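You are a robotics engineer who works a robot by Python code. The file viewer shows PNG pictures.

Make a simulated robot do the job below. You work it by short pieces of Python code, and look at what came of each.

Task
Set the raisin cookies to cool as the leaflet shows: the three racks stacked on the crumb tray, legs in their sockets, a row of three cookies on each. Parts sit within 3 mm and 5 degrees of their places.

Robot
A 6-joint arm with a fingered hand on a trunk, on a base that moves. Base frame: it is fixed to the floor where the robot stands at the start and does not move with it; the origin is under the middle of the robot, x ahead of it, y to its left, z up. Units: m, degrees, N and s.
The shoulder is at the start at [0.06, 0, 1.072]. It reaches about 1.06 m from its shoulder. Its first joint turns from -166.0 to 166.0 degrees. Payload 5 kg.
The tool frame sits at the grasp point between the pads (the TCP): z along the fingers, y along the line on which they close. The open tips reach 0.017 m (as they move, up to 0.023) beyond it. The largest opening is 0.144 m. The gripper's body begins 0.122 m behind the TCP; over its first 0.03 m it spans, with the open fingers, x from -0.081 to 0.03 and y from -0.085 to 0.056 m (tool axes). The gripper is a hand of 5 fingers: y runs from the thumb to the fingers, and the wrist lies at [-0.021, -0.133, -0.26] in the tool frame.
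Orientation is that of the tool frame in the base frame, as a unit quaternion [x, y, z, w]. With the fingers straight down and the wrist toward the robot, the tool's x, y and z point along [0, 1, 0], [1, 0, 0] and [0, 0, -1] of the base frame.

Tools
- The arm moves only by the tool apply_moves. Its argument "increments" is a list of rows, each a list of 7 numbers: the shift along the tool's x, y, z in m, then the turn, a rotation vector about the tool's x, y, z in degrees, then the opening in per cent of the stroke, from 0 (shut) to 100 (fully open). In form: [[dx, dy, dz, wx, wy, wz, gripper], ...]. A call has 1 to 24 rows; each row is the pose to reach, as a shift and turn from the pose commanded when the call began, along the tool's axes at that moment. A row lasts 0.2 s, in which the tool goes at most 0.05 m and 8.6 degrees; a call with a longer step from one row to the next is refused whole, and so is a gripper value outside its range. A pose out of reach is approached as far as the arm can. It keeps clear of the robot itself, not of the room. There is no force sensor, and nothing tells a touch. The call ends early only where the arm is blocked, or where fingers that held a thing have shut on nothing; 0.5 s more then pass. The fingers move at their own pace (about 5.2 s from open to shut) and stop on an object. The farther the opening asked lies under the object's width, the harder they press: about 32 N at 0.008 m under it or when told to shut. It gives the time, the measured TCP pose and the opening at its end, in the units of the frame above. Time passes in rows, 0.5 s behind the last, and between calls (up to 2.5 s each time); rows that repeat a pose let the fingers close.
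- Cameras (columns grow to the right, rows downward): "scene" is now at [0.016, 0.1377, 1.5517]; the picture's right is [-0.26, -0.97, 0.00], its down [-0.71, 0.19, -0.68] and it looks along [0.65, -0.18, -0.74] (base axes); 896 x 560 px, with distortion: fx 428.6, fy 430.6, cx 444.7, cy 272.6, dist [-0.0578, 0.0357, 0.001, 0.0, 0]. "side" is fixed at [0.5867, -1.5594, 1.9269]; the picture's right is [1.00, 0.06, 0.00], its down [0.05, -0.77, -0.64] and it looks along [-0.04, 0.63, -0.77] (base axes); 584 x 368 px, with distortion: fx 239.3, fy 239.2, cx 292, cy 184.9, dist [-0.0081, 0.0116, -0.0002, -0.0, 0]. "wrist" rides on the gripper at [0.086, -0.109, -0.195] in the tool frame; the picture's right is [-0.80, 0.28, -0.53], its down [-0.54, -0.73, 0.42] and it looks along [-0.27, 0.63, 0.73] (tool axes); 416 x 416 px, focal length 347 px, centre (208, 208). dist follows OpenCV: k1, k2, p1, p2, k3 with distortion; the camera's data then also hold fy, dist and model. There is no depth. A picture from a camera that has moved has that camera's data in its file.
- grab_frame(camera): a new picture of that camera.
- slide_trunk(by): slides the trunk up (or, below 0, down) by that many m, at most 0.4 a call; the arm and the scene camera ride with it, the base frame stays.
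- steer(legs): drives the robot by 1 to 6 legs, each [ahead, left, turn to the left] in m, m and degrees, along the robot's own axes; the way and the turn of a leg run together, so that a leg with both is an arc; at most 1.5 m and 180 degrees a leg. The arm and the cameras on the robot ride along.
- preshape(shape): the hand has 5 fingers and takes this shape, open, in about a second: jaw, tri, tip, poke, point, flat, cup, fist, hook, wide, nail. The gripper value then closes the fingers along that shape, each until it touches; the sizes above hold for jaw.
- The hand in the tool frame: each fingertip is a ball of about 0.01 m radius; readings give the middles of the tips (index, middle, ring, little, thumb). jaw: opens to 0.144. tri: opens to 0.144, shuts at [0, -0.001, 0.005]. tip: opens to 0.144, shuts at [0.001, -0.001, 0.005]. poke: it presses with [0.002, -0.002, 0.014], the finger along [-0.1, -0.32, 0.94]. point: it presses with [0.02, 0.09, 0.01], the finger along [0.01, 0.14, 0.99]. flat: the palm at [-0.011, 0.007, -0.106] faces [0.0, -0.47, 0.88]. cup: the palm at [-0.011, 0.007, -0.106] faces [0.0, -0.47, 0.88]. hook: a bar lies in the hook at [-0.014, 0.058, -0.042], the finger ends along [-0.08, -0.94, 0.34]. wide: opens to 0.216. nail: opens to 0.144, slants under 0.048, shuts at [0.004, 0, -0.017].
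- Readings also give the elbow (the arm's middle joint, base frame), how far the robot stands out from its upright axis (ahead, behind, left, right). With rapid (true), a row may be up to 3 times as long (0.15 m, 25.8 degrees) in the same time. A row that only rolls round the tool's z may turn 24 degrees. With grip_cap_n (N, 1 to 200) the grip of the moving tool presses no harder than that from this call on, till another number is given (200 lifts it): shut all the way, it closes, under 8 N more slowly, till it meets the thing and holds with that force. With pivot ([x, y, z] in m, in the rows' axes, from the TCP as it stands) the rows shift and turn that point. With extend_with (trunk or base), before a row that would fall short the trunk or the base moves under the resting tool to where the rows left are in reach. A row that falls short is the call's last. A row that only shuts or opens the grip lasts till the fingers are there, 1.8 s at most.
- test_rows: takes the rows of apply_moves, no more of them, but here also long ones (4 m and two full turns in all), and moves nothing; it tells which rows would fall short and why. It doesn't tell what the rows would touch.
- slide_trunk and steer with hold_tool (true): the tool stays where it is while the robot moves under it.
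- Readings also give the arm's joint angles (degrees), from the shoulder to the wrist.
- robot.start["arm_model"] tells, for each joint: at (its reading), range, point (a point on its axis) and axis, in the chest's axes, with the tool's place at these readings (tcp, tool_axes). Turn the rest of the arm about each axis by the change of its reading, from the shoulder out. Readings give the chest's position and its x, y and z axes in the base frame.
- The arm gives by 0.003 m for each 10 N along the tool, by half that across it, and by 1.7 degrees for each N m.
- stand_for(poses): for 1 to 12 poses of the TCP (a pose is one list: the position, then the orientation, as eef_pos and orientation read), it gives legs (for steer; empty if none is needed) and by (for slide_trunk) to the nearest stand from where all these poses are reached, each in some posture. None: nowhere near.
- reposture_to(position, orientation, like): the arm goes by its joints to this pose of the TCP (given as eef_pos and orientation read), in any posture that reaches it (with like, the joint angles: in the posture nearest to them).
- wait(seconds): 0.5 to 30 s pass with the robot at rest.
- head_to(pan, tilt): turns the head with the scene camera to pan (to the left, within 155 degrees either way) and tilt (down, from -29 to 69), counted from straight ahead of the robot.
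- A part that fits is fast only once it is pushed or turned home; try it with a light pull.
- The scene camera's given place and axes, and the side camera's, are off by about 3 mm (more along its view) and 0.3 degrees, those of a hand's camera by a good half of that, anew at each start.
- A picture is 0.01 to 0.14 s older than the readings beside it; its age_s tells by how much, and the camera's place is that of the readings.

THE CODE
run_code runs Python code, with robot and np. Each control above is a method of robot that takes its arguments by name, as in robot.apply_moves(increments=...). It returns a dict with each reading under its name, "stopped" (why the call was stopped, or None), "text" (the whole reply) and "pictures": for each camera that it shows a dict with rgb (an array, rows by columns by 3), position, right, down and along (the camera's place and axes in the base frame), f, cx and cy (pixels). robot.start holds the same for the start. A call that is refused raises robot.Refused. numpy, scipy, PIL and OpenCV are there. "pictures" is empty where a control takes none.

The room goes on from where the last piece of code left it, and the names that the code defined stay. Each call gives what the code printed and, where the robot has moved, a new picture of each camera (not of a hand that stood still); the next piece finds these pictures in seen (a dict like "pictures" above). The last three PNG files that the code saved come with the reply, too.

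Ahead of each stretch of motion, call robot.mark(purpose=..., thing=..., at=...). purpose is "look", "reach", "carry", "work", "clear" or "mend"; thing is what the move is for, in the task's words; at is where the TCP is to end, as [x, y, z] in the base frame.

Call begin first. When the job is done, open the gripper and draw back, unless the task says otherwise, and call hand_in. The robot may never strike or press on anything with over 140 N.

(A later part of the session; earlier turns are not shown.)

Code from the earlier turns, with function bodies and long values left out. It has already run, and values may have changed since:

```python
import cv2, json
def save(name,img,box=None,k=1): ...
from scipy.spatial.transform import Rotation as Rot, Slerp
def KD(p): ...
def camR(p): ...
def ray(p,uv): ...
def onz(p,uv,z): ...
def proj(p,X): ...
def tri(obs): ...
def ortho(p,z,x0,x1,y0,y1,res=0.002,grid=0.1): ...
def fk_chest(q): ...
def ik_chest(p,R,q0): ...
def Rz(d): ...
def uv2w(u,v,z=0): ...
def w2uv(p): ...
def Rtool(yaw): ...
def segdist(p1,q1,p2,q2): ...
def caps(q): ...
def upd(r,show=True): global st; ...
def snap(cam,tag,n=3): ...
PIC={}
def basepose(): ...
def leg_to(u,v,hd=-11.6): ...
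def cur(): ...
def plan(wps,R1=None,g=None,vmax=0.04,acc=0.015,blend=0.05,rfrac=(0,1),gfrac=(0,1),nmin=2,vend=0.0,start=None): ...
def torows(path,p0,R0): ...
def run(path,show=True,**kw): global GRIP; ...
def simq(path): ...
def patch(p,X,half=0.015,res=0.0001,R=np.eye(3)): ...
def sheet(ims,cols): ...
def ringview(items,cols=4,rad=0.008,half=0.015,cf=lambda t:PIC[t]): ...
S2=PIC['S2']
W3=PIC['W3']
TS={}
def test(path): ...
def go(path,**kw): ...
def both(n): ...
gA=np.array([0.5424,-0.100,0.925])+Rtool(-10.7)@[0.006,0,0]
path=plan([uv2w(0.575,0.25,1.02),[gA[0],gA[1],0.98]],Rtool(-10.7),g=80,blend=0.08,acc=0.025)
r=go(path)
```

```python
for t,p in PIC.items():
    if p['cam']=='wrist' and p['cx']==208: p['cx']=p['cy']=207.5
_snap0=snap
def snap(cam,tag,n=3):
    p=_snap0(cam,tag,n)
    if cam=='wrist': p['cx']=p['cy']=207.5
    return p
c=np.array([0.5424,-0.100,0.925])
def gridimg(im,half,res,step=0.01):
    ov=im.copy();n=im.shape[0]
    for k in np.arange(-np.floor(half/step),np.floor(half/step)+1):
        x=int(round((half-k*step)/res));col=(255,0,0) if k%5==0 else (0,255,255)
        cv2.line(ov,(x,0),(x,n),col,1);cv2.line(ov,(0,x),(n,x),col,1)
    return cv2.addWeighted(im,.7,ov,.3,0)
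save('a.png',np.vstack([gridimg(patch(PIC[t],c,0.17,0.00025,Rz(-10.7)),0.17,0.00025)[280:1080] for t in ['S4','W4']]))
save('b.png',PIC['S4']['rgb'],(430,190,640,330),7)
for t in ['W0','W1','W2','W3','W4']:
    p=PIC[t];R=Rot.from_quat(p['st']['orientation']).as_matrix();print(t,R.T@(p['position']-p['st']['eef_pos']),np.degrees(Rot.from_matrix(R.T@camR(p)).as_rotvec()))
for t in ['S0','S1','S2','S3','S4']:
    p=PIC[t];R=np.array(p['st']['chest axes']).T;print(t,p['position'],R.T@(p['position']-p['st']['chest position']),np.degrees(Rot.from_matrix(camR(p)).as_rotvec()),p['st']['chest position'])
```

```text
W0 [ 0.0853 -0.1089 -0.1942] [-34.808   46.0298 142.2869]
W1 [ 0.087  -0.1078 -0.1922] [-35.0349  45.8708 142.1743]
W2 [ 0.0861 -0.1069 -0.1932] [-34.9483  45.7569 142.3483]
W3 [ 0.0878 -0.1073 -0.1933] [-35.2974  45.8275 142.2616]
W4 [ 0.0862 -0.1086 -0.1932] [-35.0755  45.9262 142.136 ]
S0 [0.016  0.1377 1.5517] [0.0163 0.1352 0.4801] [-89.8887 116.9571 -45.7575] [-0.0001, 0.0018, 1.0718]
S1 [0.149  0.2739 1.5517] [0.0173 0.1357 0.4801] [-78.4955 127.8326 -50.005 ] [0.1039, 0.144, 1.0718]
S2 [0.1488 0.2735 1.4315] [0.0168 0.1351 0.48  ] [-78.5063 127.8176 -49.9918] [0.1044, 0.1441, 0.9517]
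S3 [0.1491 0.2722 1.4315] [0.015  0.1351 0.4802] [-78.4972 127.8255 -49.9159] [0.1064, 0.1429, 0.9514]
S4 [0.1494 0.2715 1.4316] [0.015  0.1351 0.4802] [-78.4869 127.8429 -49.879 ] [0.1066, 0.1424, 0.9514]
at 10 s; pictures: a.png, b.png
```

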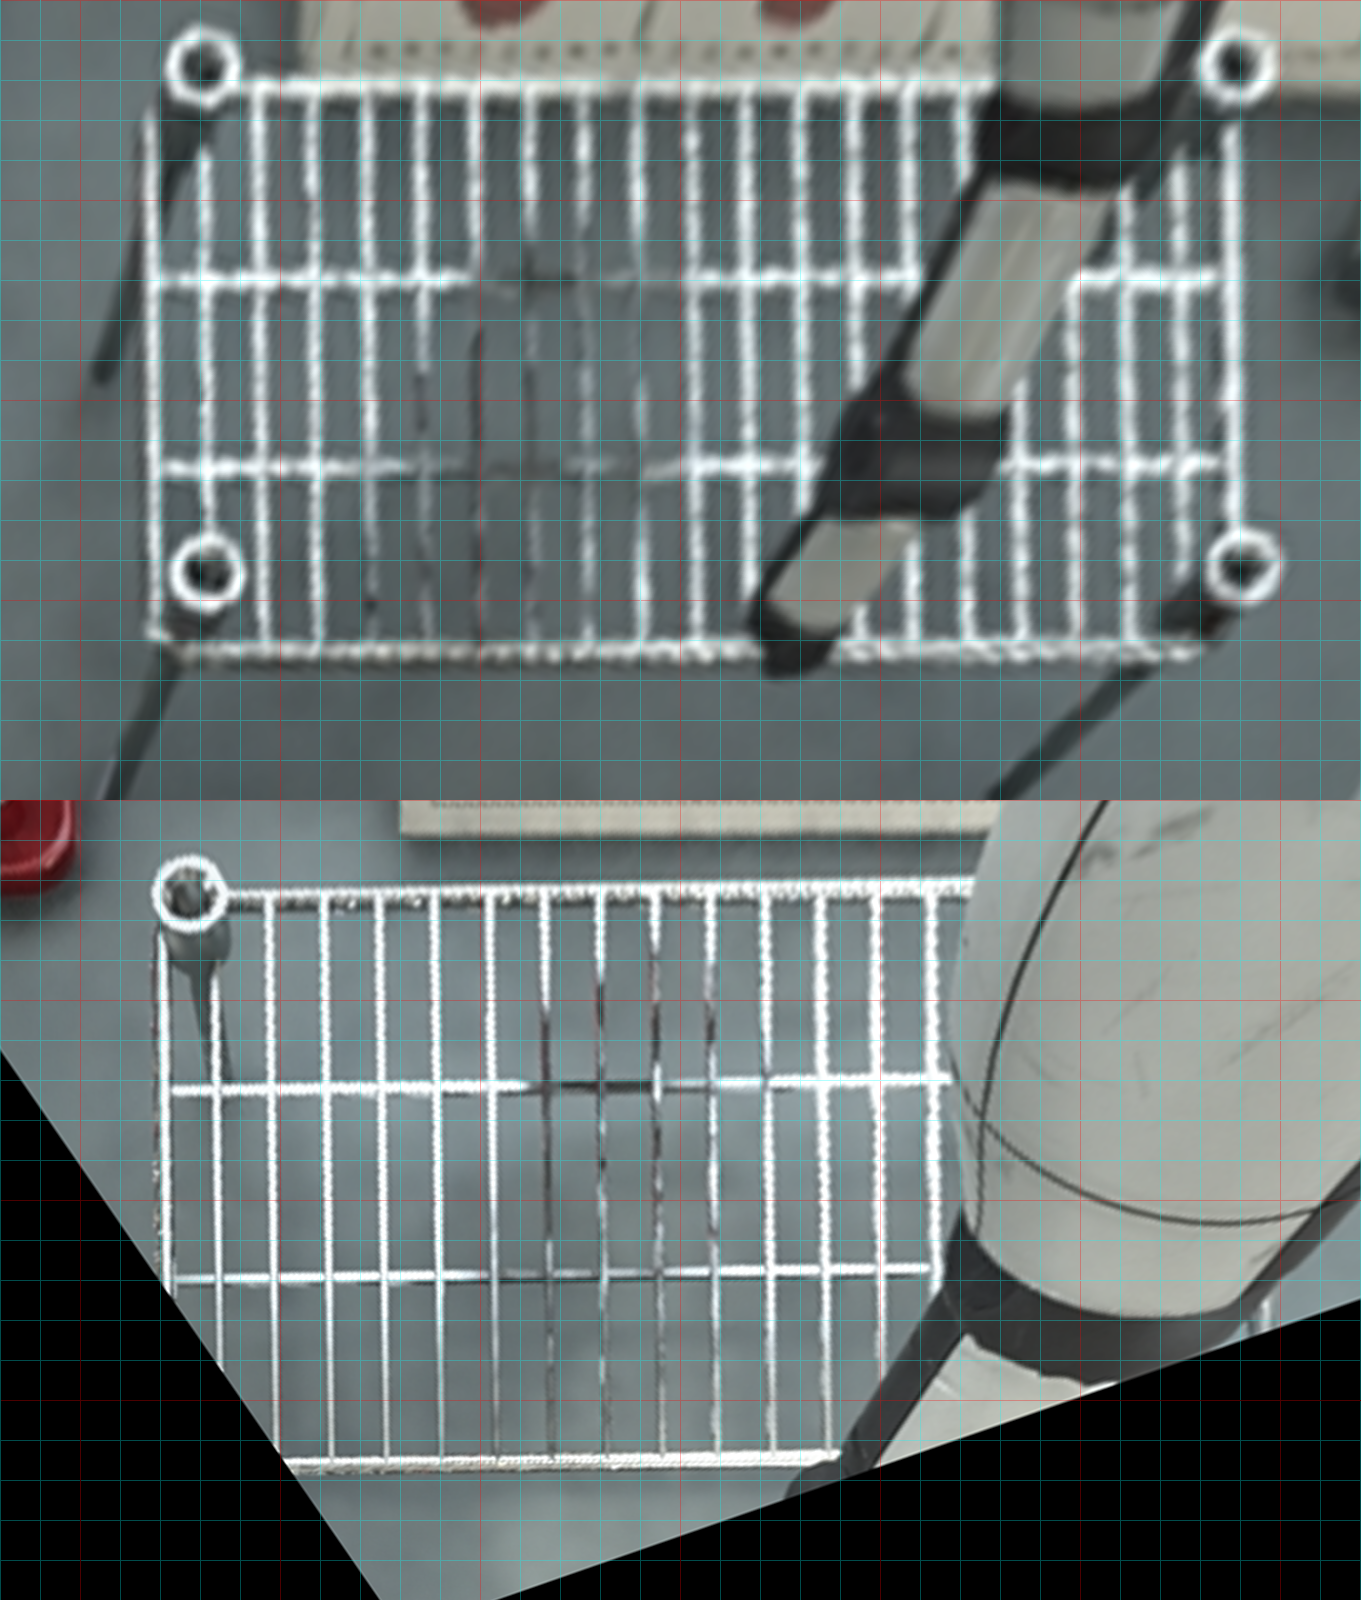

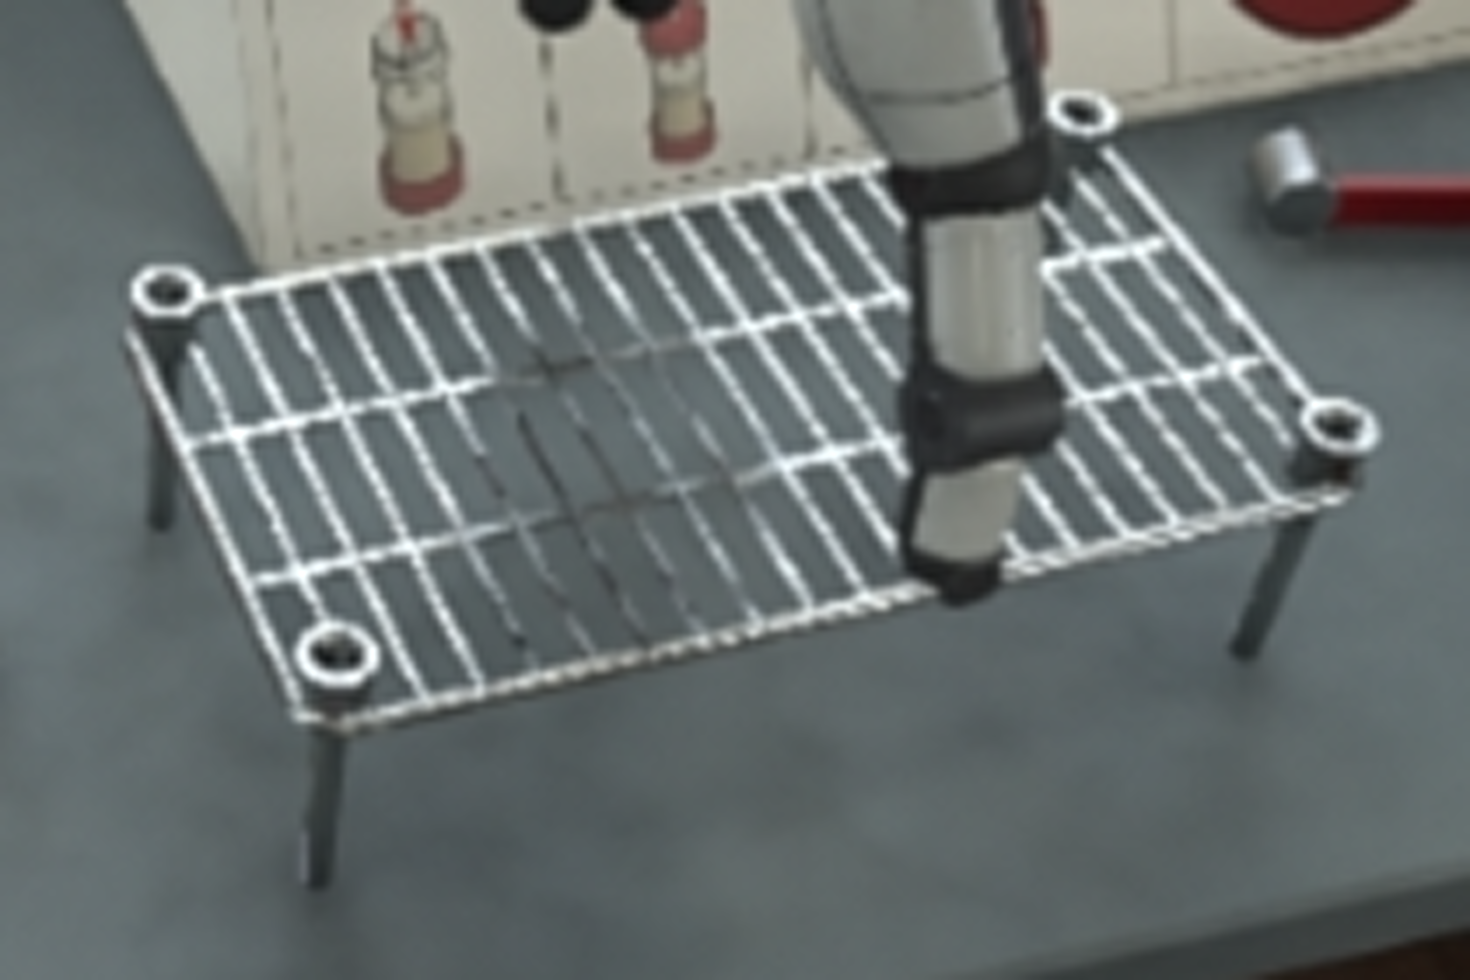

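```python
from scipy.ndimage import map_coordinates, gaussian_filter
from scipy.optimize import minimize
SG={'NL':(-1,1),'FL':(1,1),'FR':(1,-1),'NR':(-1,-1)}
PAR={};PRI={}
def addp(k,v,sig,mean=None):
    v=np.atleast_1d(np.array(v,float));PAR[k]=v.copy();PRI[k]=(v.copy() if mean is None else np.array(mean,float),np.ones_like(v)*np.array(sig,float))
d_=np.radians(1)
addp('m_scene',np.zeros(6),[.003,.003,.005,.3*d_,.3*d_,.3*d_]);addp('m_side',np.zeros(6),[.003,.003,.005,.3*d_,.3*d_,.3*d_]);addp('m_wrist',np.zeros(6),[.0017,.0017,.0025,.2*d_,.2*d_,.2*d_])
for c_ in ['scene','side','wrist']: addp('f_'+c_,0,0.002)
for k,v,sg in [('a',.062,.003),('b',.127,.003),('A',.0705,.003),('B',.136,.003),('zr',-.001,.001),('s',.0137,.001),('L',.0235,.002),('zl',-.002,.001),('hs',.015,.004),('hf',.065,.005),('zt',.86,.01),('ht',.018,.006)]: addp(k,v,sg)
def g_(k): return PAR[k][0]
def cam(t):
    p=PIC[t]
    if 'R0' not in p: p['R0']=camR(p)
    e=PAR['m_'+p['cam']]+PAR.get('n_'+t,0);R=p['R0']@Rot.from_rotvec(e[3:]).as_matrix();q=dict(p)
    q['position']=p['position']+p['R0']@e[:3];q['right'],q['down'],q['along']=R.T
    k=1+g_('f_'+p['cam']);q['f']=p['f']*k;q['fy']=p.get('fy',p['f'])*k
    return q
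def lpt(key):
    if key[0]=='o': return np.zeros(3)
    sx,sy=SG[key[1]]
    return np.array([sx*g_('a'),sy*g_('b'),{'ring':g_('hs'),'foot':-g_('hf'),'sock':0}[key[0]]])
def lln(key):
    k,i=key
    if k=='w': return np.array([[-g_('A'),i*g_('s'),0],[g_('A'),i*g_('s'),0]])
    if k=='l': return np.array([[i*g_('L'),-g_('B'),g_('zl')],[i*g_('L'),g_('B'),g_('zl')]])
    if k=='R': return np.array([[i*g_('A'),-g_('B'),g_('zr')],[i*g_('A'),g_('B'),g_('zr')]])
    if k=='E': return np.array([[-g_('A'),i*g_('B'),g_('zr')],[g_('A'),i*g_('B'),g_('zr')]])
    if k=='leg': f=lpt(('foot',i));return np.array([[f[0],f[1],0],f])
def oR(o): return Rot.from_euler('xyz',PAR['o_'+o][3:6]).as_matrix() if len(PAR['o_'+o])>3 else np.eye(3)
def W(o,X): return np.array(X)@oR(o).T+PAR['o_'+o][:3]
OBS={};LINKS={}
def res_tag(t):
    c=cam(t);out=[];items=list(OBS[t].items());P=[];Rs={}
    for (o,key),(ty,uv,sg) in items:
        if o not in Rs: Rs[o]=oR(o)
        if ty=='pt': L=lpt(key)[None]
        else:
            e=lln(key);f=uv[:,2:3];L=np.vstack([e[0]+(e[1]-e[0])*(f-.02),e[0]+(e[1]-e[0])*(f+.02)])
        P.append(L@Rs[o].T+PAR['o_'+o][:3])
    if not P: return []
    U=proj(c,np.vstack(P));i=0
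    for (o,key),(ty,uv,sg) in items:
        if ty=='pt': out.append((U[i]-uv)/sg);i+=1
        else:
            n=len(uv);a=U[i:i+n];b=U[i+n:i+2*n];i+=2*n;d=b-a;d/=np.linalg.norm(d,axis=1)[:,None]
            out.append(((uv[:,0]-a[:,0])*d[:,1]-(uv[:,1]-a[:,1])*d[:,0])/sg)
    return out
NS={'scene':[.0004]*3+[.03*d_]*3,'wrist':[.0004]*3+[.06*d_]*3,'side':[1e-5]*6}
def solve(tags=None,free=None,verbose=True,iters=8):
    tags=[t for t in (tags or list(OBS)) if OBS.get(t)]
    for t in tags:
        if 'n_'+t not in PAR: addp('n_'+t,np.zeros(6),NS[PIC[t]['cam']])
    free=list(PAR) if free is None else free
    def dep(k):
        if k.startswith('n_'): return [t for t in tags if t==k[2:]]
        if k.startswith(('m_','f_')): return [t for t in tags if PIC[t]['cam']==k[2:]]
        if k.startswith('o_'): return [t for t in tags if any(o==k[2:] for o,_ in OBS[t])]
        return tags
    lk=lambda:np.concatenate([np.atleast_1d(f()) for f in LINKS.values()]+[np.zeros(0)])
    idx=[(k,j) for k in free for j in range(len(PAR[k]))];deps={k:dep(k) for k in free}
    for it in range(iters):
        r0={t:np.concatenate(res_tag(t)) for t in tags};l0=lk();off={};n=0
        for t in tags: off[t]=n;n+=len(r0[t])
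        J=np.zeros((n+len(l0),len(idx)))
        for c,(k,j) in enumerate(idx):
            h=1e-7;PAR[k][j]+=h
            for t in deps[k]: J[off[t]:off[t]+len(r0[t]),c]=(np.concatenate(res_tag(t))-r0[t])/h
            J[n:,c]=(lk()-l0)/h;PAR[k][j]-=h
        r=np.concatenate([r0[t] for t in tags]+[l0]);w=1/(1+(r/2)**2)**0.5 if it else np.ones(len(r));w[n:]=1
        sg=np.array([PRI[k][1][j] for k,j in idx]);pr=np.array([PAR[k][j]-PRI[k][0][j] for k,j in idx])/sg
        Js=J*sg;H=Js.T@(Js*w[:,None])+np.eye(len(idx));dx=-np.linalg.solve(H,Js.T@(w*r)+pr)*sg
        for (k,j),d in zip(idx,dx): PAR[k][j]+=d
        if it and np.abs(dx).max()<2e-5: break
    sd=np.sqrt(np.diag(np.linalg.inv(H)))*sg
    global SD;SD={}
    for (k,j),v in zip(idx,sd): SD.setdefault(k,[]).append(v)
    if verbose: print('rms',{t:round(float(np.sqrt(np.mean(np.concatenate(res_tag(t))**2))),2) for t in tags})
def show(*ks):
    for k in ks:
        v=PAR[k].copy();e=np.array(SD.get(k,v*0));sc=np.array([1000]*3+[1/d_]*3)[:len(v)]
        print(k,(v*sc).round(2),'+-',(e*sc).round(2))
def gray(t):
    p=PIC[t]
    if 'g' not in p: p['g']=p['rgb'].astype(float)@[0.0,0.6,0.4]
    return p['g']
def samp(t,uv): return map_coordinates(gray(t),[uv[...,1],uv[...,0]],order=1,mode='nearest')
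def setpt(t,o,key,uv,sg=0.3): OBS.setdefault(t,{})[(o,key)]=('pt',np.array(uv,float),sg)
def fitring(t,o,key,search=0.004,sg=0.3,X=None):
    c=cam(t);X=W(o,lpt(key)) if X is None else X;R=oR(o);res=0.0002;half=search+0.013;n=int(round(half/res));half=n*res
    im=patch(c,X,half,res,R).astype(float)@[0,0.6,0.4];im=np.log(im+25)
    a=np.arange(-60,61)*res;rr=np.hypot(*np.meshgrid(a,a));k1=np.exp(-((rr-0.0068)/0.0011)**2/2);k2=np.exp(-((rr-0.0098)/0.0009)**2/2)
    k=k1/k1.sum()-k2/k2.sum()
    sc=cv2.matchTemplate(im.astype(np.float32),k.astype(np.float32),cv2.TM_CCORR);i,j=np.unravel_index(sc.argmax(),sc.shape)
    d=np.array([half-(i+60)*res,half-(j+60)*res,0]);setpt(t,o,key,proj(c,X+R@d)[0],sg);return (d[:2]*1000).round(1)
def obsview(items,cols=5):
    it=[]
    for t,o,key in items:
        X=W(o,lpt(key));it.append((t,onz(cam(t),OBS[t][(o,key)][1],X[2]),o+' '+key[1]))
    return ringview(it,cols,rad=0.0082,cf=cam)
FLAT=[1,1,1,.03*d_,.03*d_,1]
addp('o_T',[.797,.179,.879,0,0,-9*d_],FLAT);addp('o_A',[.551,-.104,.925,0,0,-10*d_],FLAT);addp('o_B',[.954,.5375,.925,0,0,-13.3*d_],FLAT)
LINKS['T']=lambda:(PAR['o_T'][2]-g_('zt')-g_('ht'))/1e-4
LINKS['A']=lambda:(PAR['o_A'][2]-g_('zt')-g_('hf'))/1e-4
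LINKS['B']=lambda:(PAR['o_B'][2]-g_('zt')-g_('hf'))/1e-4
it1=[(t,'T',('sock',n)) for t in ['S0','S1','S2','S4','W3'] for n in SG]+[('W4','T',('sock',n)) for n in ['FR','NR']]+[('W0','T',('sock',n)) for n in ['FL','NL']]
it2=[(t,'A',('ring',n)) for t in ['S0','S1','S2','S4'] for n in ['NL','FL','FR']]+[('S4','A',('ring','NR')),('W4','A',('ring','FL'))]
for t,o,k in it1+it2: print(t,o,k,fitring(t,o,k,0.012))
save('a.png',obsview(it1,6),k=0.8);save('b.png',obsview(it2,5),k=0.8)
```

```text
S0 T ('sock', 'NL') [7.8 0.8]
S0 T ('sock', 'FL') [7. 3.]
S0 T ('sock', 'FR') [6.6 3.8]
S0 T ('sock', 'NR') [7.2 0.6]
S1 T ('sock', 'NL') [7.2 0. ]
S1 T ('sock', 'FL') [6.  1.8]
S1 T ('sock', 'FR') [6.4 2.2]
S1 T ('sock', 'NR') [7.6 1.2]
S2 T ('sock', 'NL') [ 7.6 -0.8]
S2 T ('sock', 'FL') [6.6 0.4]
S2 T ('sock', 'FR') [7.6 1. ]
S2 T ('sock', 'NR') [7.4 1. ]
S4 T ('sock', 'NL') [ 7.8 -0.6]
S4 T ('sock', 'FL') [6.6 0.6]
S4 T ('sock', 'FR') [7.2 1. ]
S4 T ('sock', 'NR') [7.4 0.6]
W3 T ('sock', 'NL') [ 2.2 -5.4]
W3 T ('sock', 'FL') [ 0.8 -4. ]
W3 T ('sock', 'FR') [ 5.4 -4. ]
W3 T ('sock', 'NR') [ 6.  -4.6]
W4 T ('sock', 'FR') [ 3.4 -2.6]
W4 T ('sock', 'NR') [ 5.4 -4.2]
W0 T ('sock', 'FL') [ 6.2 -3.2]
W0 T ('sock', 'NL') [ 5.  -5.2]
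S0 A ('ring', 'NL') [10.2  3.2]
S0 A ('ring', 'FL') [-3.   0.8]
S0 A ('ring', 'FR') [ 1.  -7.2]
S1 A ('ring', 'NL') [1. 0.]
S1 A ('ring', 'FL') [-3.2  0.6]
S1 A ('ring', 'FR') [-3.2  1.8]
S2 A ('ring', 'NL') [-1.4 -0.8]
S2 A ('ring', 'FL') [-2.8 -1. ]
S2 A ('ring', 'FR') [7.  0.8]
S4 A ('ring', 'NL') [-1.2 -0.6]
S4 A ('ring', 'FL') [-2.8 -0.8]
S4 A ('ring', 'FR') [-5.6  3.2]
S4 A ('ring', 'NR') [-2.8  2.6]
W4 A ('ring', 'FL') [-4.8 -4.6]
at 10 s; pictures: a.png, b.png
```

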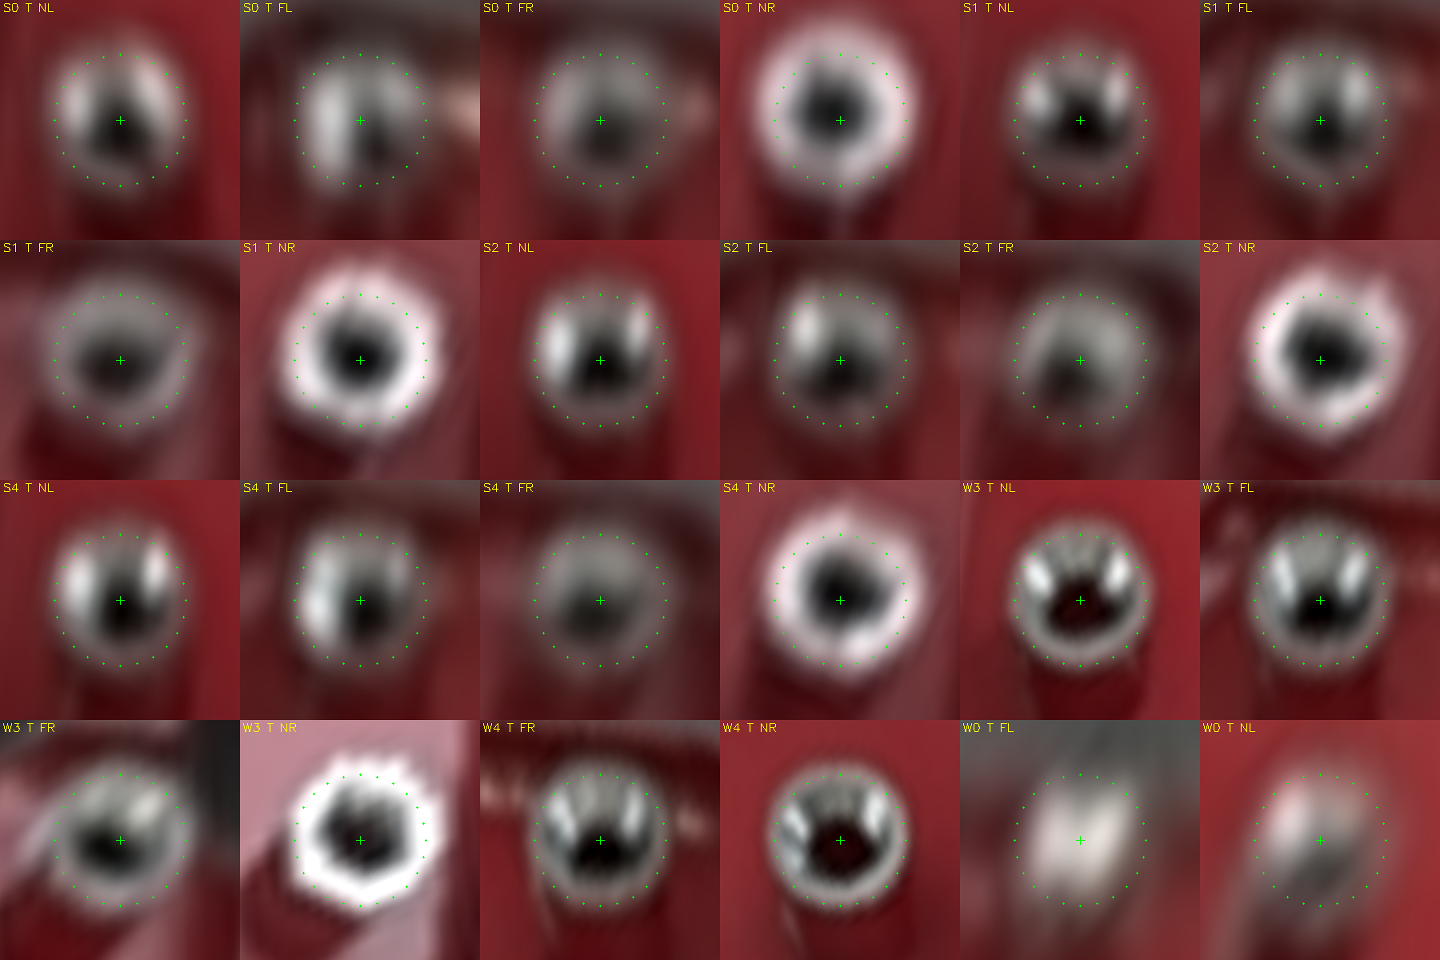

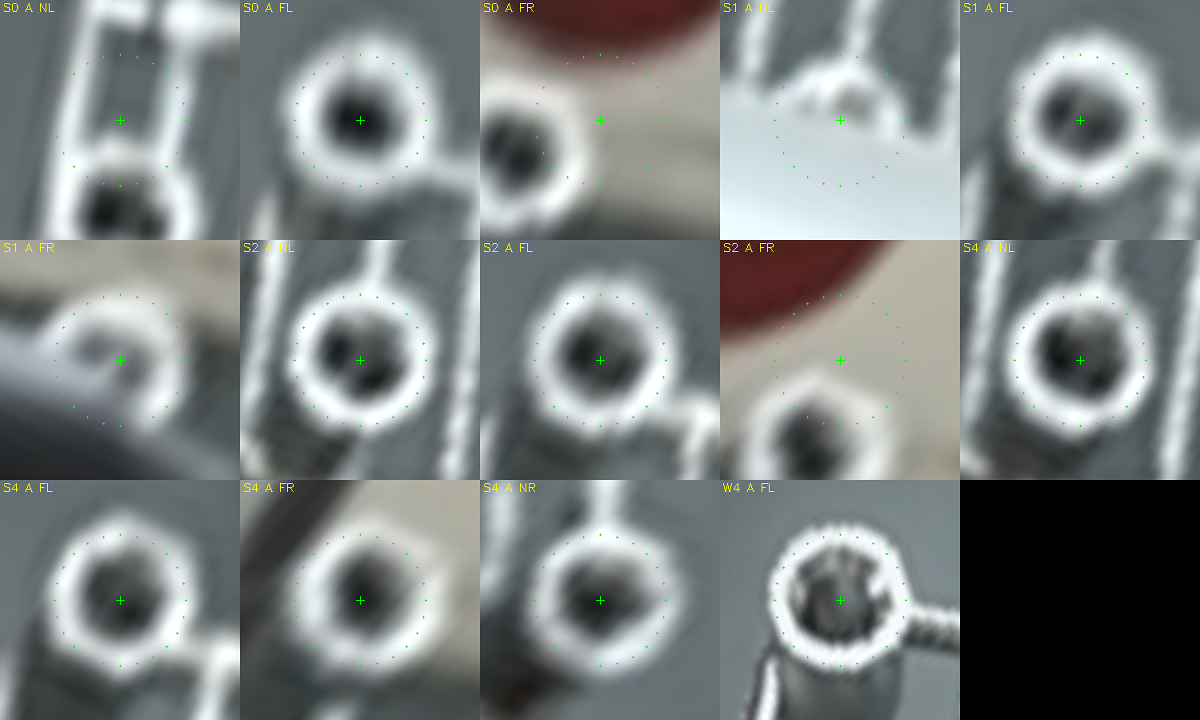

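```python
for t,n in [('S0','NL'),('S0','FR'),('S1','NL'),('S1','FR'),('S2','FR')]: del OBS[t][('A',('ring',n))]
solve();show('o_T','o_A','m_scene','m_wrist','a','b','zt','ht','hs','hf')
for t,n in [('S0','NL'),('S0','FR'),('S2','FR')]: print(fitring(t,'A',('ring',n),0.003))
def zp(x0,y0,k,uv): return np.array([x0+(uv[0]+.5)/k-.5,y0+(uv[1]+.5)/k-.5])
MASK={}
HANDPOLY=np.array([(160,416),(165,403),(228,350),(240,290),(262,248),(325,205),(300,205),(290,165),(292,118),(320,106),(370,110),(416,130),(416,416)])
def visible(t,uv):
    p=PIC[t];h,w=p['rgb'].shape[:2];m=np.zeros((h,w),np.uint8);m[5:-5,5:-5]=1
    for poly in MASK.get(t,[])+([HANDPOLY] if p['cam']=='wrist' else []): cv2.fillPoly(m,[np.array(poly,np.int32)],0)
    u=np.clip(np.round(uv).astype(int),0,[w-1,h-1]);return m[u[:,1],u[:,0]]>0
def fitline(t,o,key,fr,rad,search=1.5,sg=0.35,mode='bright',thr=30):
    c=cam(t);e=W(o,lln(key));fr=np.array(fr);P=e[0]+(e[1]-e[0])*fr[:,None];uv=proj(c,P);d=proj(c,P+(e[1]-e[0])*.01)-uv;d/=np.linalg.norm(d,axis=1)[:,None];nn=d[:,::-1]*[1,-1]
    dist=(P-c['position'])@c['along'];out=[]
    for i in np.where(visible(t,uv)&(dist>0.05))[0]:
        hw=rad*c['f']/dist[i]+1.1;s_=np.arange(-search-hw-1,search+hw+1.01,0.1)
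        pr=samp(t,uv[i]+s_[:,None,None]*nn[i]+np.linspace(-1.5,1.5,5)[None,:,None]*d[i]).mean(1)
        if mode=='dark': pr=-pr
        cand=np.arange(-search,search+.01,0.1);I=lambda x:np.interp(x,s_,pr)
        sc=np.mean([I(cand+x) for x in np.linspace(-(hw-1.1),hw-1.1,5)],0)-np.maximum(I(cand-hw),I(cand+hw));j=sc.argmax();x=cand[j]
        if sc[j]<thr or j in(0,len(cand)-1): continue
        for _ in range(3):
            xs=np.linspace(x-hw,x+hw,31);wv=np.clip(I(xs)-np.linspace(I(x-hw),I(x+hw),31),0,None);wv=np.minimum(wv,0.7*wv.max());x=(wv*xs).sum()/(wv.sum()+1e-9)
        if abs(I(x-hw)-I(x+hw))>0.8*sc[j]: continue
        out.append(np.r_[uv[i]+x*nn[i],fr[i]])
    OBS.setdefault(t,{}).pop((o,key),None)
    if out: OBS[t][(o,key)]=('ln',np.array(out),sg)
    return len(out)
def fitwires(t,o,search=1.5,sg=0.5,thr=30):
    n=0
    for i in range(-9,10): n+=fitline(t,o,('w',i),[.12,.22,.44,.56,.78,.88] if abs(i)<9 else [.44,.56],0.0008,search,sg,thr=thr)
    for i in(-1,1): n+=fitline(t,o,('l',i),(np.arange(20)+.5)/20,0.0012,search,sg,thr=thr)
    return n
def overlay(t,objs,box=None,k=3,pts=True):
    c=cam(t);h,w=c['rgb'].shape[:2];x0,y0,x1,y1=box or (0,0,w,h);im=cv2.resize(c['rgb'][y0:y1,x0:x1],None,fx=k,fy=k,interpolation=cv2.INTER_CUBIC)
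    T=lambda uv:np.round(((np.clip(np.atleast_2d(uv),-3000,3000)-[x0,y0]+.5)*k-.5)*16).astype(np.int32)
    def pl(P,col): cv2.polylines(im,[T(proj(c,P))],False,col,1,cv2.LINE_AA,4)
    an=np.linspace(0,2*np.pi,33);C=np.stack([np.cos(an),np.sin(an),0*an],1)
    for o in objs:
        if o.startswith('T'):
            for n in SG: pl(W(o,lpt(('sock',n))+C*.0082),(0,255,0))
        else:
            for n in SG: pl(W(o,lpt(('ring',n))+C*.0082),(0,255,0));pl(W(o,lpt(('foot',n))+C*.003),(255,255,0))
            for key in [('R',1),('R',-1),('E',1),('E',-1),('l',1),('l',-1),('w',0),('w',5),('w',-5)]+[('leg',n) for n in SG]:
                e=lln(key);pl(W(o,np.linspace(e[0],e[1],8)),(0,255,255) if key[0]!='leg' else (255,255,0))
        if pts:
            for (oo,key),(ty,uv,sg) in OBS.get(t,{}).items():
                if oo==o:
                    for u in T(np.atleast_2d(uv)[:,:2]): cv2.circle(im,tuple(map(int,u)),32,(255,0,255),-1,cv2.LINE_AA,4)
    return im
MASK['S4']=[[(553,150),(585,150),(586,280),(555,280)]]
for t in ['S4','W4']: print(fitwires(t,'A',2.5))
for n,uv in [('FL',(160,522)),('NL',(316,878)),('NR',(1243,651))]: setpt('S4','A',('foot',n),zp(430,190,7,uv),0.5)
solve()
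for t in ['S4','W4']: print(fitwires(t,'A',1.5))
MASK['S2']=[[(500,320),(535,258),(570,248),(680,185),(896,185),(896,560),(500,560)]];MASK['S0']=MASK['S1']=MASK['S2']+[[(0,330),(500,305),(500,560),(0,560)]]
for t in ['S0','S1','S2']: print(fitwires(t,'A',1.5))
solve();show('o_T','o_A','m_scene','m_wrist','f_scene','f_wrist','a','b','zt','ht','hs','hf','s','L','zl',*['n_'+t for t in OBS])
save('a.png',overlay('W4',['A','T']));save('b.png',overlay('S4',['A'],(430,190,640,330),7))
```

```text
rms {'S0': 0.73, 'S1': 0.28, 'S2': 0.54, 'S4': 0.41, 'W3': 0.45, 'W4': 0.32, 'W0': 0.55}
o_T [799.42 175.3  878.49  -0.    -0.01  -8.34] +- [2.08 1.93 2.36 0.03 0.03 0.13]
o_A [ 546.04 -106.84  925.44    0.      0.     -9.88] +- [1.87 1.74 4.11 0.03 0.03 0.18]
m_scene [ 0.43  0.5  -2.11 -0.03  0.31 -0.4 ] +- [1.9  2.03 2.8  0.12 0.11 0.11]
m_wrist [-0.16 -0.23  0.22 -0.06 -0.13  0.11] +- [1.48 1.46 2.16 0.1  0.12 0.12]
a [61.18] +- [0.24]
b [126.46] +- [0.33]
zt [860.4] +- [4.45]
ht [18.09] +- [4.06]
hs [15.03] +- [3.5]
hf [65.04] +- [3.99]
[-0.2  0.4]
[-0.6 -0.4]
[-1.  -0.2]
85
77
rms {'S0': 0.66, 'S1': 0.28, 'S2': 0.57, 'S4': 0.28, 'W3': 0.48, 'W4': 0.19, 'W0': 0.56}
87
77
116
43
109
rms {'S0': 0.29, 'S1': 0.2, 'S2': 0.26, 'S4': 0.27, 'W3': 0.49, 'W4': 0.2, 'W0': 0.57}
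o_T [799.43 175.38 879.11  -0.    -0.01  -8.33] +- [1.95 1.78 2.24 0.03 0.03 0.13]
o_A [ 545.88 -106.47  929.12    0.      0.01   -9.95] +- [1.64 1.57 2.04 0.03 0.03 0.12]
m_scene [ 0.4   1.07 -1.82  0.04  0.3  -0.39] +- [1.67 1.78 2.64 0.1  0.09 0.1 ]
m_wrist [-0.19 -0.36 -0.08 -0.04 -0.1   0.11] +- [1.43 1.42 2.04 0.09 0.1  0.11]
f_scene [-0.19] +- [1.84]
f_wrist [0.31] +- [1.85]
a [61.18] +- [0.21]
b [126.4] +- [0.3]
zt [860.84] +- [2.24]
ht [18.27] +- [1.04]
hs [11.85] +- [0.34]
hf [68.28] +- [0.82]
s [13.55] +- [0.03]
L [23.35] +- [0.1]
zl [-1.95] +- [0.37]
n_S0 [ 0.03  0.05 -0.04 -0.01  0.   -0.  ] +- [0.36 0.34 0.38 0.02 0.03 0.03]
n_S1 [ 0.   -0.11 -0.02  0.01 -0.    0.  ] +- [0.33 0.34 0.38 0.02 0.02 0.03]
n_S2 [-0.03  0.03  0.08 -0.   -0.   -0.  ] +- [0.32 0.32 0.35 0.02 0.02 0.03]
n_S4 [ 0.01  0.05 -0.03  0.    0.    0.  ] +- [0.32 0.32 0.35 0.02 0.02 0.03]
n_W3 [ 0.   -0.08  0.07  0.01 -0.01  0.  ] +- [0.37 0.36 0.38 0.05 0.05 0.06]
n_W4 [-0.03  0.   -0.09  0.01  0.   -0.  ] +- [0.38 0.37 0.38 0.05 0.05 0.05]
n_W0 [ 0.02  0.06  0.02 -0.03  0.    0.01] +- [0.39 0.39 0.4  0.05 0.05 0.06]
at 10 s; pictures: a.png, b.png
```

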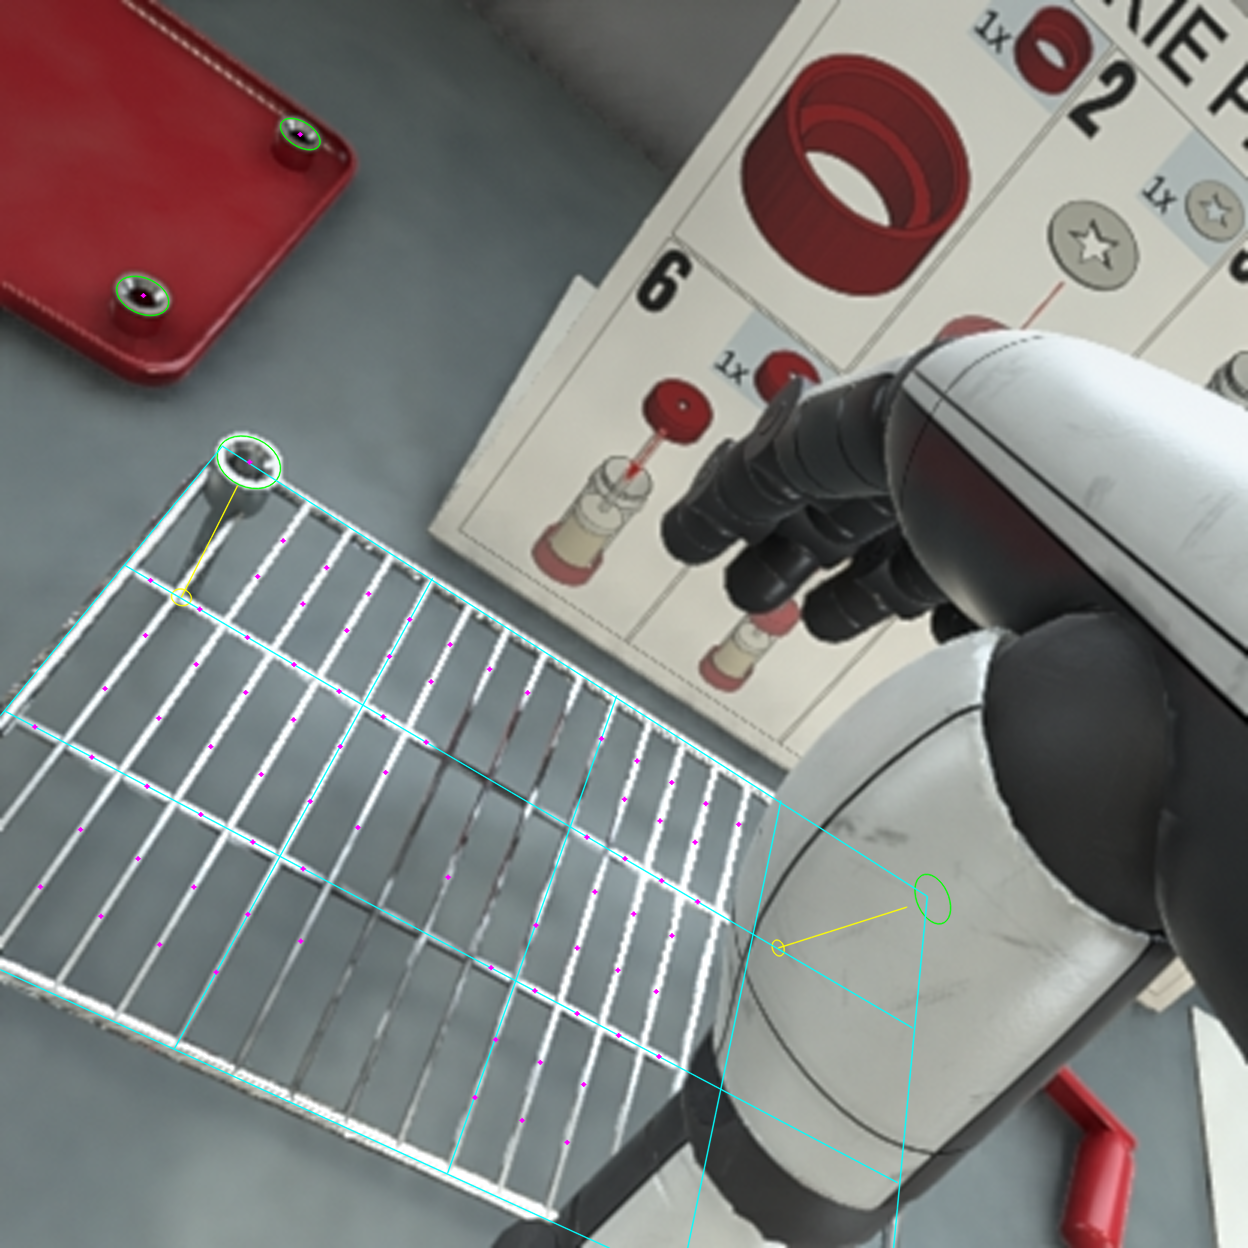

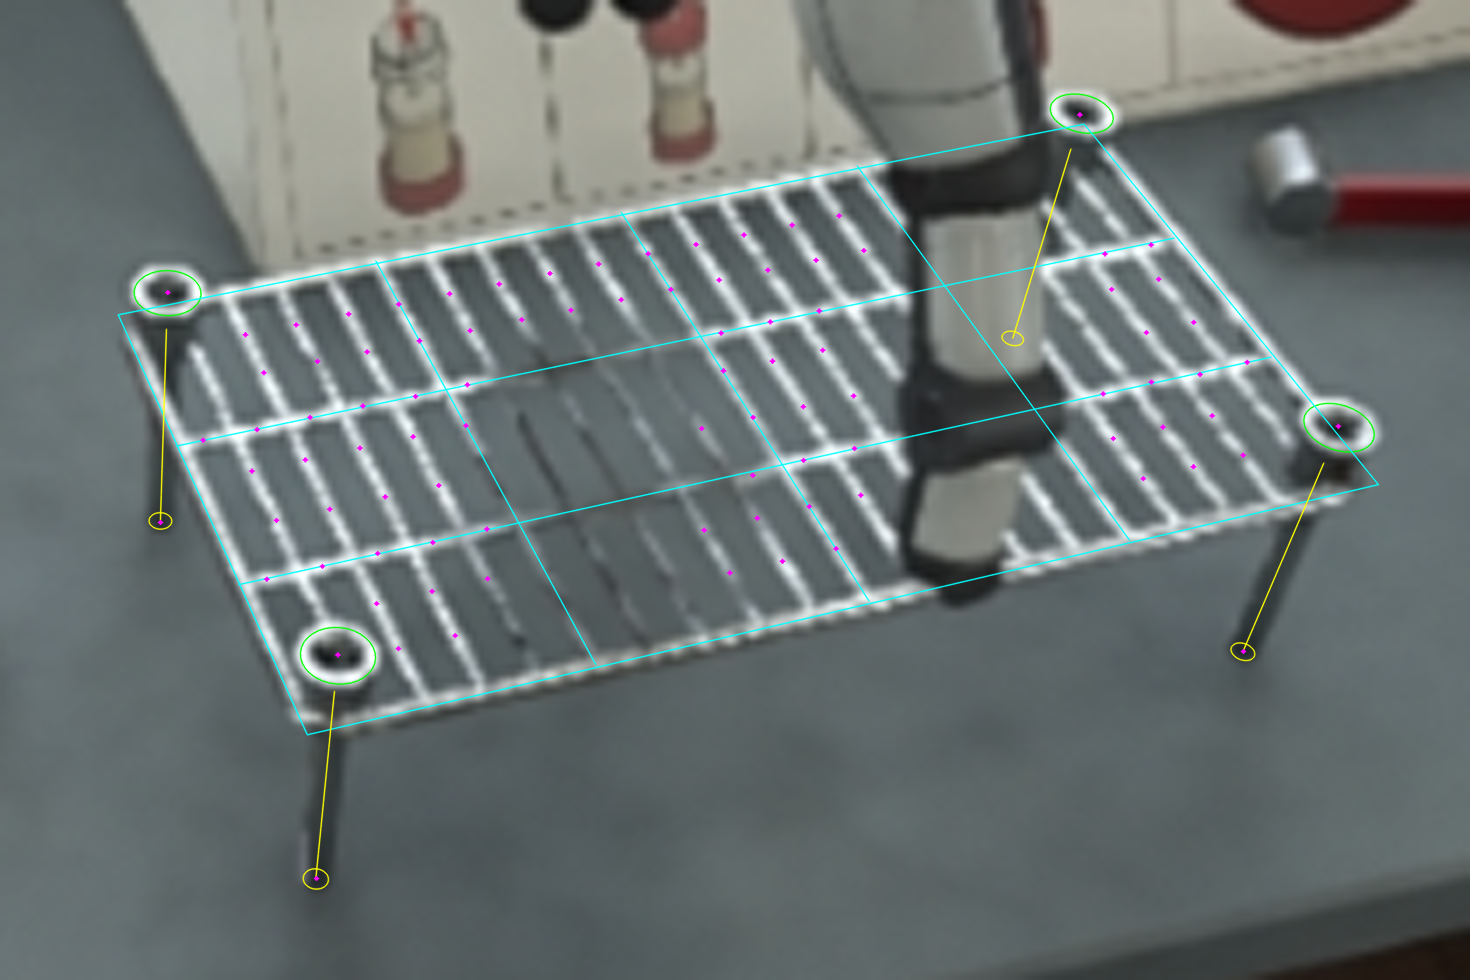

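```python
NS['scene']=[.00015]*3+[.015*d_]*3;NS['wrist']=[.00015]*3+[.02*d_]*3
for t in OBS: PRI['n_'+t]=(np.zeros(6),np.array(NS[PIC[t]['cam']]))
solve();show('o_T','o_A','m_scene','m_wrist')
def handeye():
    global HE_t,HE_R
    ts=[];Rs=[]
    for t,p in PIC.items():
        if p['cam']=='wrist':
            R=Rot.from_quat(p['st']['orientation']).as_matrix();Rc=camR(p);ts.append(Rc.T@(np.array(p['st']['eef_pos'])-p['position']));Rs.append(Rc.T@R)
    HE_t=np.mean(ts,0);HE_R=Rot.from_matrix(Rs).mean().as_matrix()
    return (np.array(ts)-HE_t)*1000,np.degrees((Rot.from_matrix(HE_R).inv()*Rot.from_matrix(Rs)).as_rotvec())
print(handeye(),-HE_R.T@HE_t,HE_R)
def toolof(p): Rc=camR(p);return p['position']+Rc@HE_t,Rc@HE_R
def cur(): return toolof(robot.grab_frame(camera='wrist')['pictures']['wrist'])
def sideview(t,wt,x,half=0.14,res=0.0004,ctr=(0,-0.04)):
    p,R=toolof(PIC[wt]);M=np.stack([-R[:,2],-R[:,1],R[:,0]],1)
    im=gridimg(patch(cam(t),p+R@[x,ctr[0],ctr[1]],half,res,M),half,res)
    for f in PIC[wt]['st']['fingertips']:
        if abs(f[0]-x)<0.012: cv2.circle(im,(int((half+f[1]-ctr[0])/res),int((half+f[2]-ctr[1])/res)),int(.01/res),(255,255,0),1)
    return im
save('a.png',sheet([sideview('W4','W4',0.008),sideview('S4','W4',0.0),sideview('W0','W0',0.008),sideview('S4','W4',0.008)],2))
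```

```text
rms {'S0': 0.29, 'S1': 0.21, 'S2': 0.26, 'S4': 0.27, 'W3': 0.53, 'W4': 0.21, 'W0': 0.67}
o_T [799.14 175.54 879.23  -0.    -0.01  -8.35] +- [1.41 1.53 2.03 0.03 0.03 0.09]
o_A [ 545.69 -106.13  929.22    0.      0.01   -9.97] +- [1.25 1.36 1.89 0.03 0.03 0.09]
m_scene [-0.05  1.1  -1.82  0.03  0.32 -0.38] +- [1.52 1.71 2.41 0.09 0.07 0.07]
m_wrist [-0.47 -0.55 -0.37 -0.06 -0.1   0.13] +- [1.33 1.31 1.83 0.08 0.07 0.09]
(array([[-0.6407, -0.4471,  0.961 ],
       [ 0.8967, -0.0325, -0.6903],
       [-0.1857,  0.0899, -0.6819],
       [ 0.1413,  0.823 ,  0.1614],
       [-0.2116, -0.4334,  0.2498]]), array([[ 0.0563, -0.188 ,  0.0367],
       [-0.0054,  0.0304,  0.0593],
       [-0.1108, -0.0623, -0.0528],
       [ 0.0159,  0.1635, -0.1166],
       [ 0.044 ,  0.0564,  0.0735]])) [ 0.0865 -0.1079 -0.1932] [[-0.7963  0.2841 -0.534 ]
 [-0.5426 -0.7257  0.423 ]
 [-0.2674  0.6266  0.732 ]]
at 10 s; pictures: a.png
```

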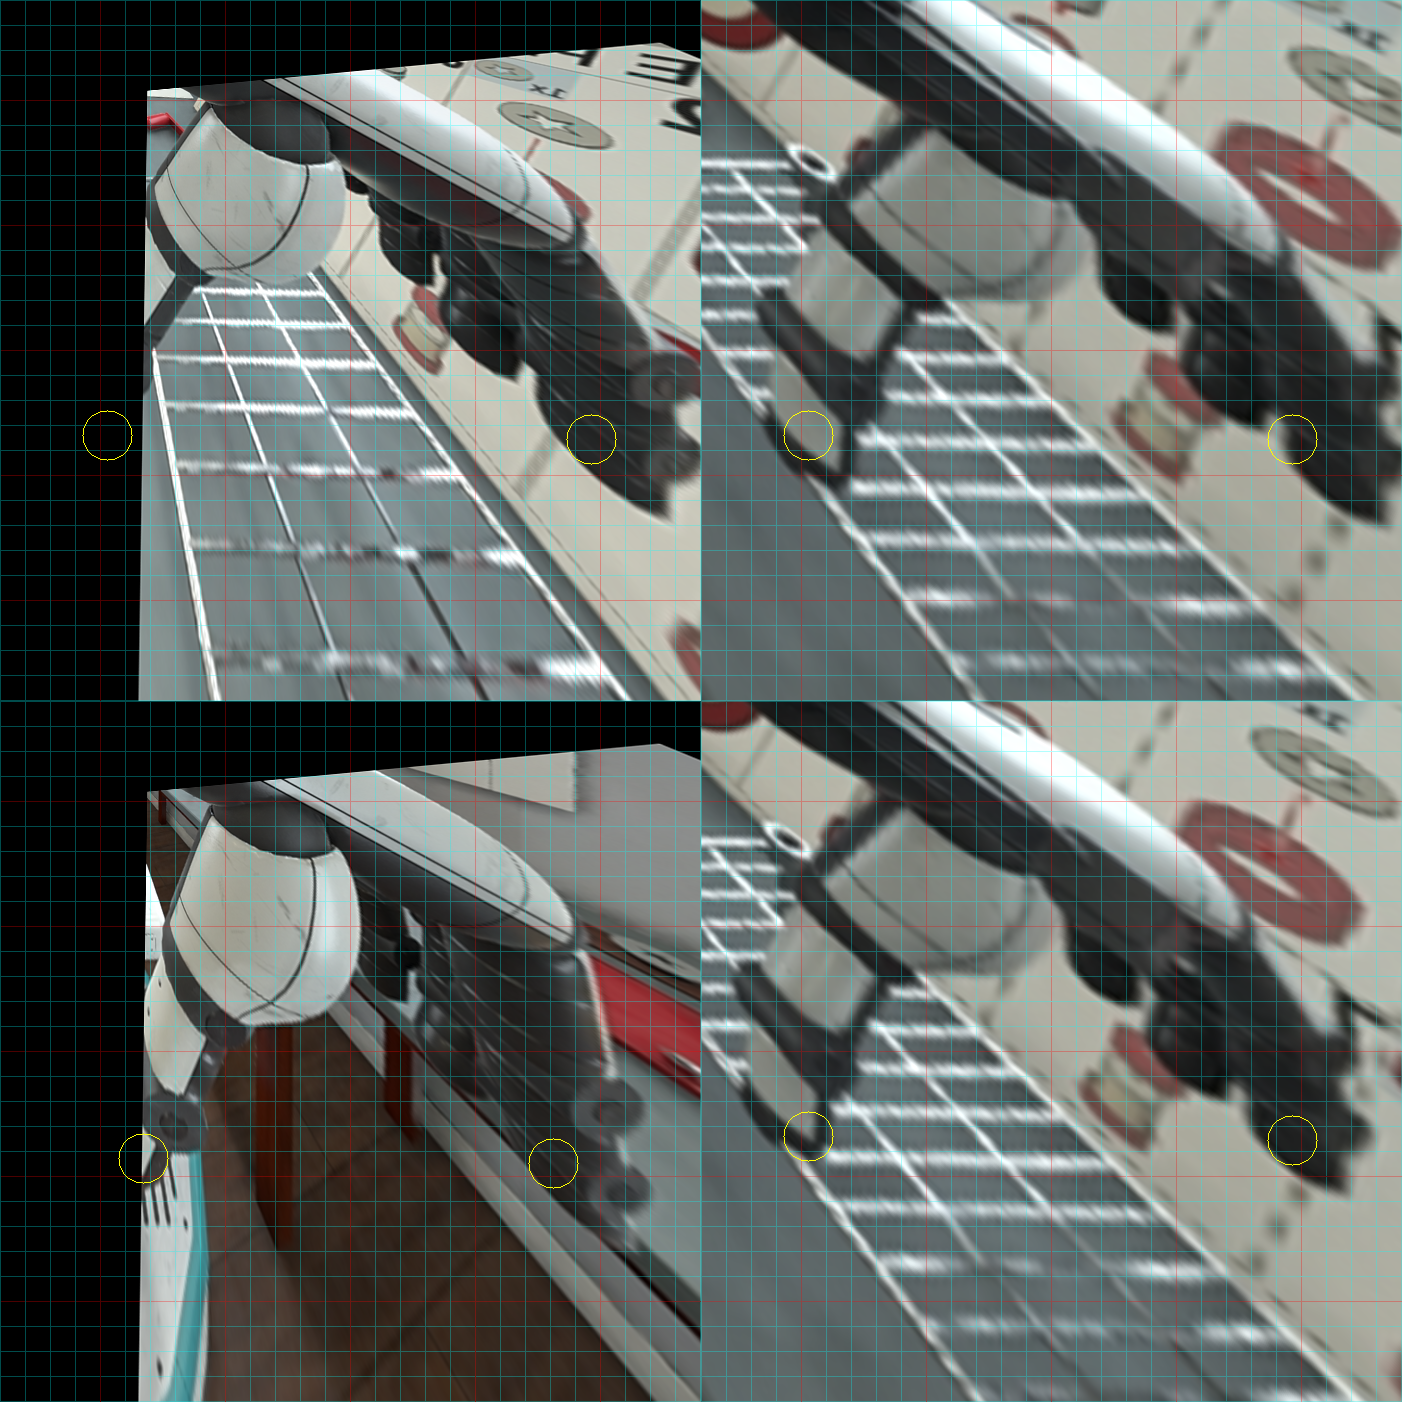

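```python
def tool_on_x(t,wt,uv,x):
    p,R=toolof(PIC[wt]);o,d=ray(cam(t),uv);o=R.T@(o-p);d=R.T@d;return o+d*(x-o[0])/d[0]
for x in (0.016,0.019):
    print(x,'W4 PIP',tool_on_x('W4','W4',zp(0,0,3,(778,415)),x),'DIP',tool_on_x('W4','W4',zp(0,0,3,(705,487)),x-.001))
    print(x,'W0 PIP',tool_on_x('W0','W0',zp(0,0,2.5,(620,400)),x),'DIP',tool_on_x('W0','W0',zp(0,0,2.5,(557,457)),x-.001))
for x in (0.010,0.013,0.016): print('thumb IP',tool_on_x('W0','W0',zp(0,0,2.5,(402,985)),x))
def tipview(t,wt,box=None,k=3,objs=[]):
    im=overlay(t,objs,box,k,False);x0,y0=(box or (0,0))[:2];p,R=toolof(PIC[wt]);c=cam(t)
    for f in PIC[wt]['st']['fingertips']:
        X=p+R@f;uv=(proj(c,X)[0]-[x0,y0]+.5)*k-.5;cv2.circle(im,tuple(int(round(a)) for a in uv),int(round(.01*c['f']/((X-c['position'])@c['along'])*k)),(255,160,0),1,cv2.LINE_AA)
    return im
save('a.png',tipview('W4','W4',(190,100,340,240),6));save('b.png',tipview('S4','W4',(490,130,620,290),6))
snap('side','D4');save('c.png',tipview('D4','W4',(265,65,325,125),14))
```

```text
0.016 W4 PIP [ 0.016   0.1014 -0.0469] DIP [ 0.015   0.0999 -0.0155]
0.016 W0 PIP [ 0.016   0.0817 -0.04  ] DIP [ 0.015   0.082  -0.0063]
0.019 W4 PIP [ 0.019   0.0925 -0.053 ] DIP [ 0.018   0.0913 -0.0229]
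0.019 W0 PIP [ 0.019   0.0737 -0.0465] DIP [ 0.018   0.0741 -0.0141]
thumb IP [ 0.01   -0.074  -0.0158]
thumb IP [ 0.013  -0.0753 -0.0227]
thumb IP [ 0.016  -0.0767 -0.0296]
at 10 s; pictures: a.png, b.png, c.png
```

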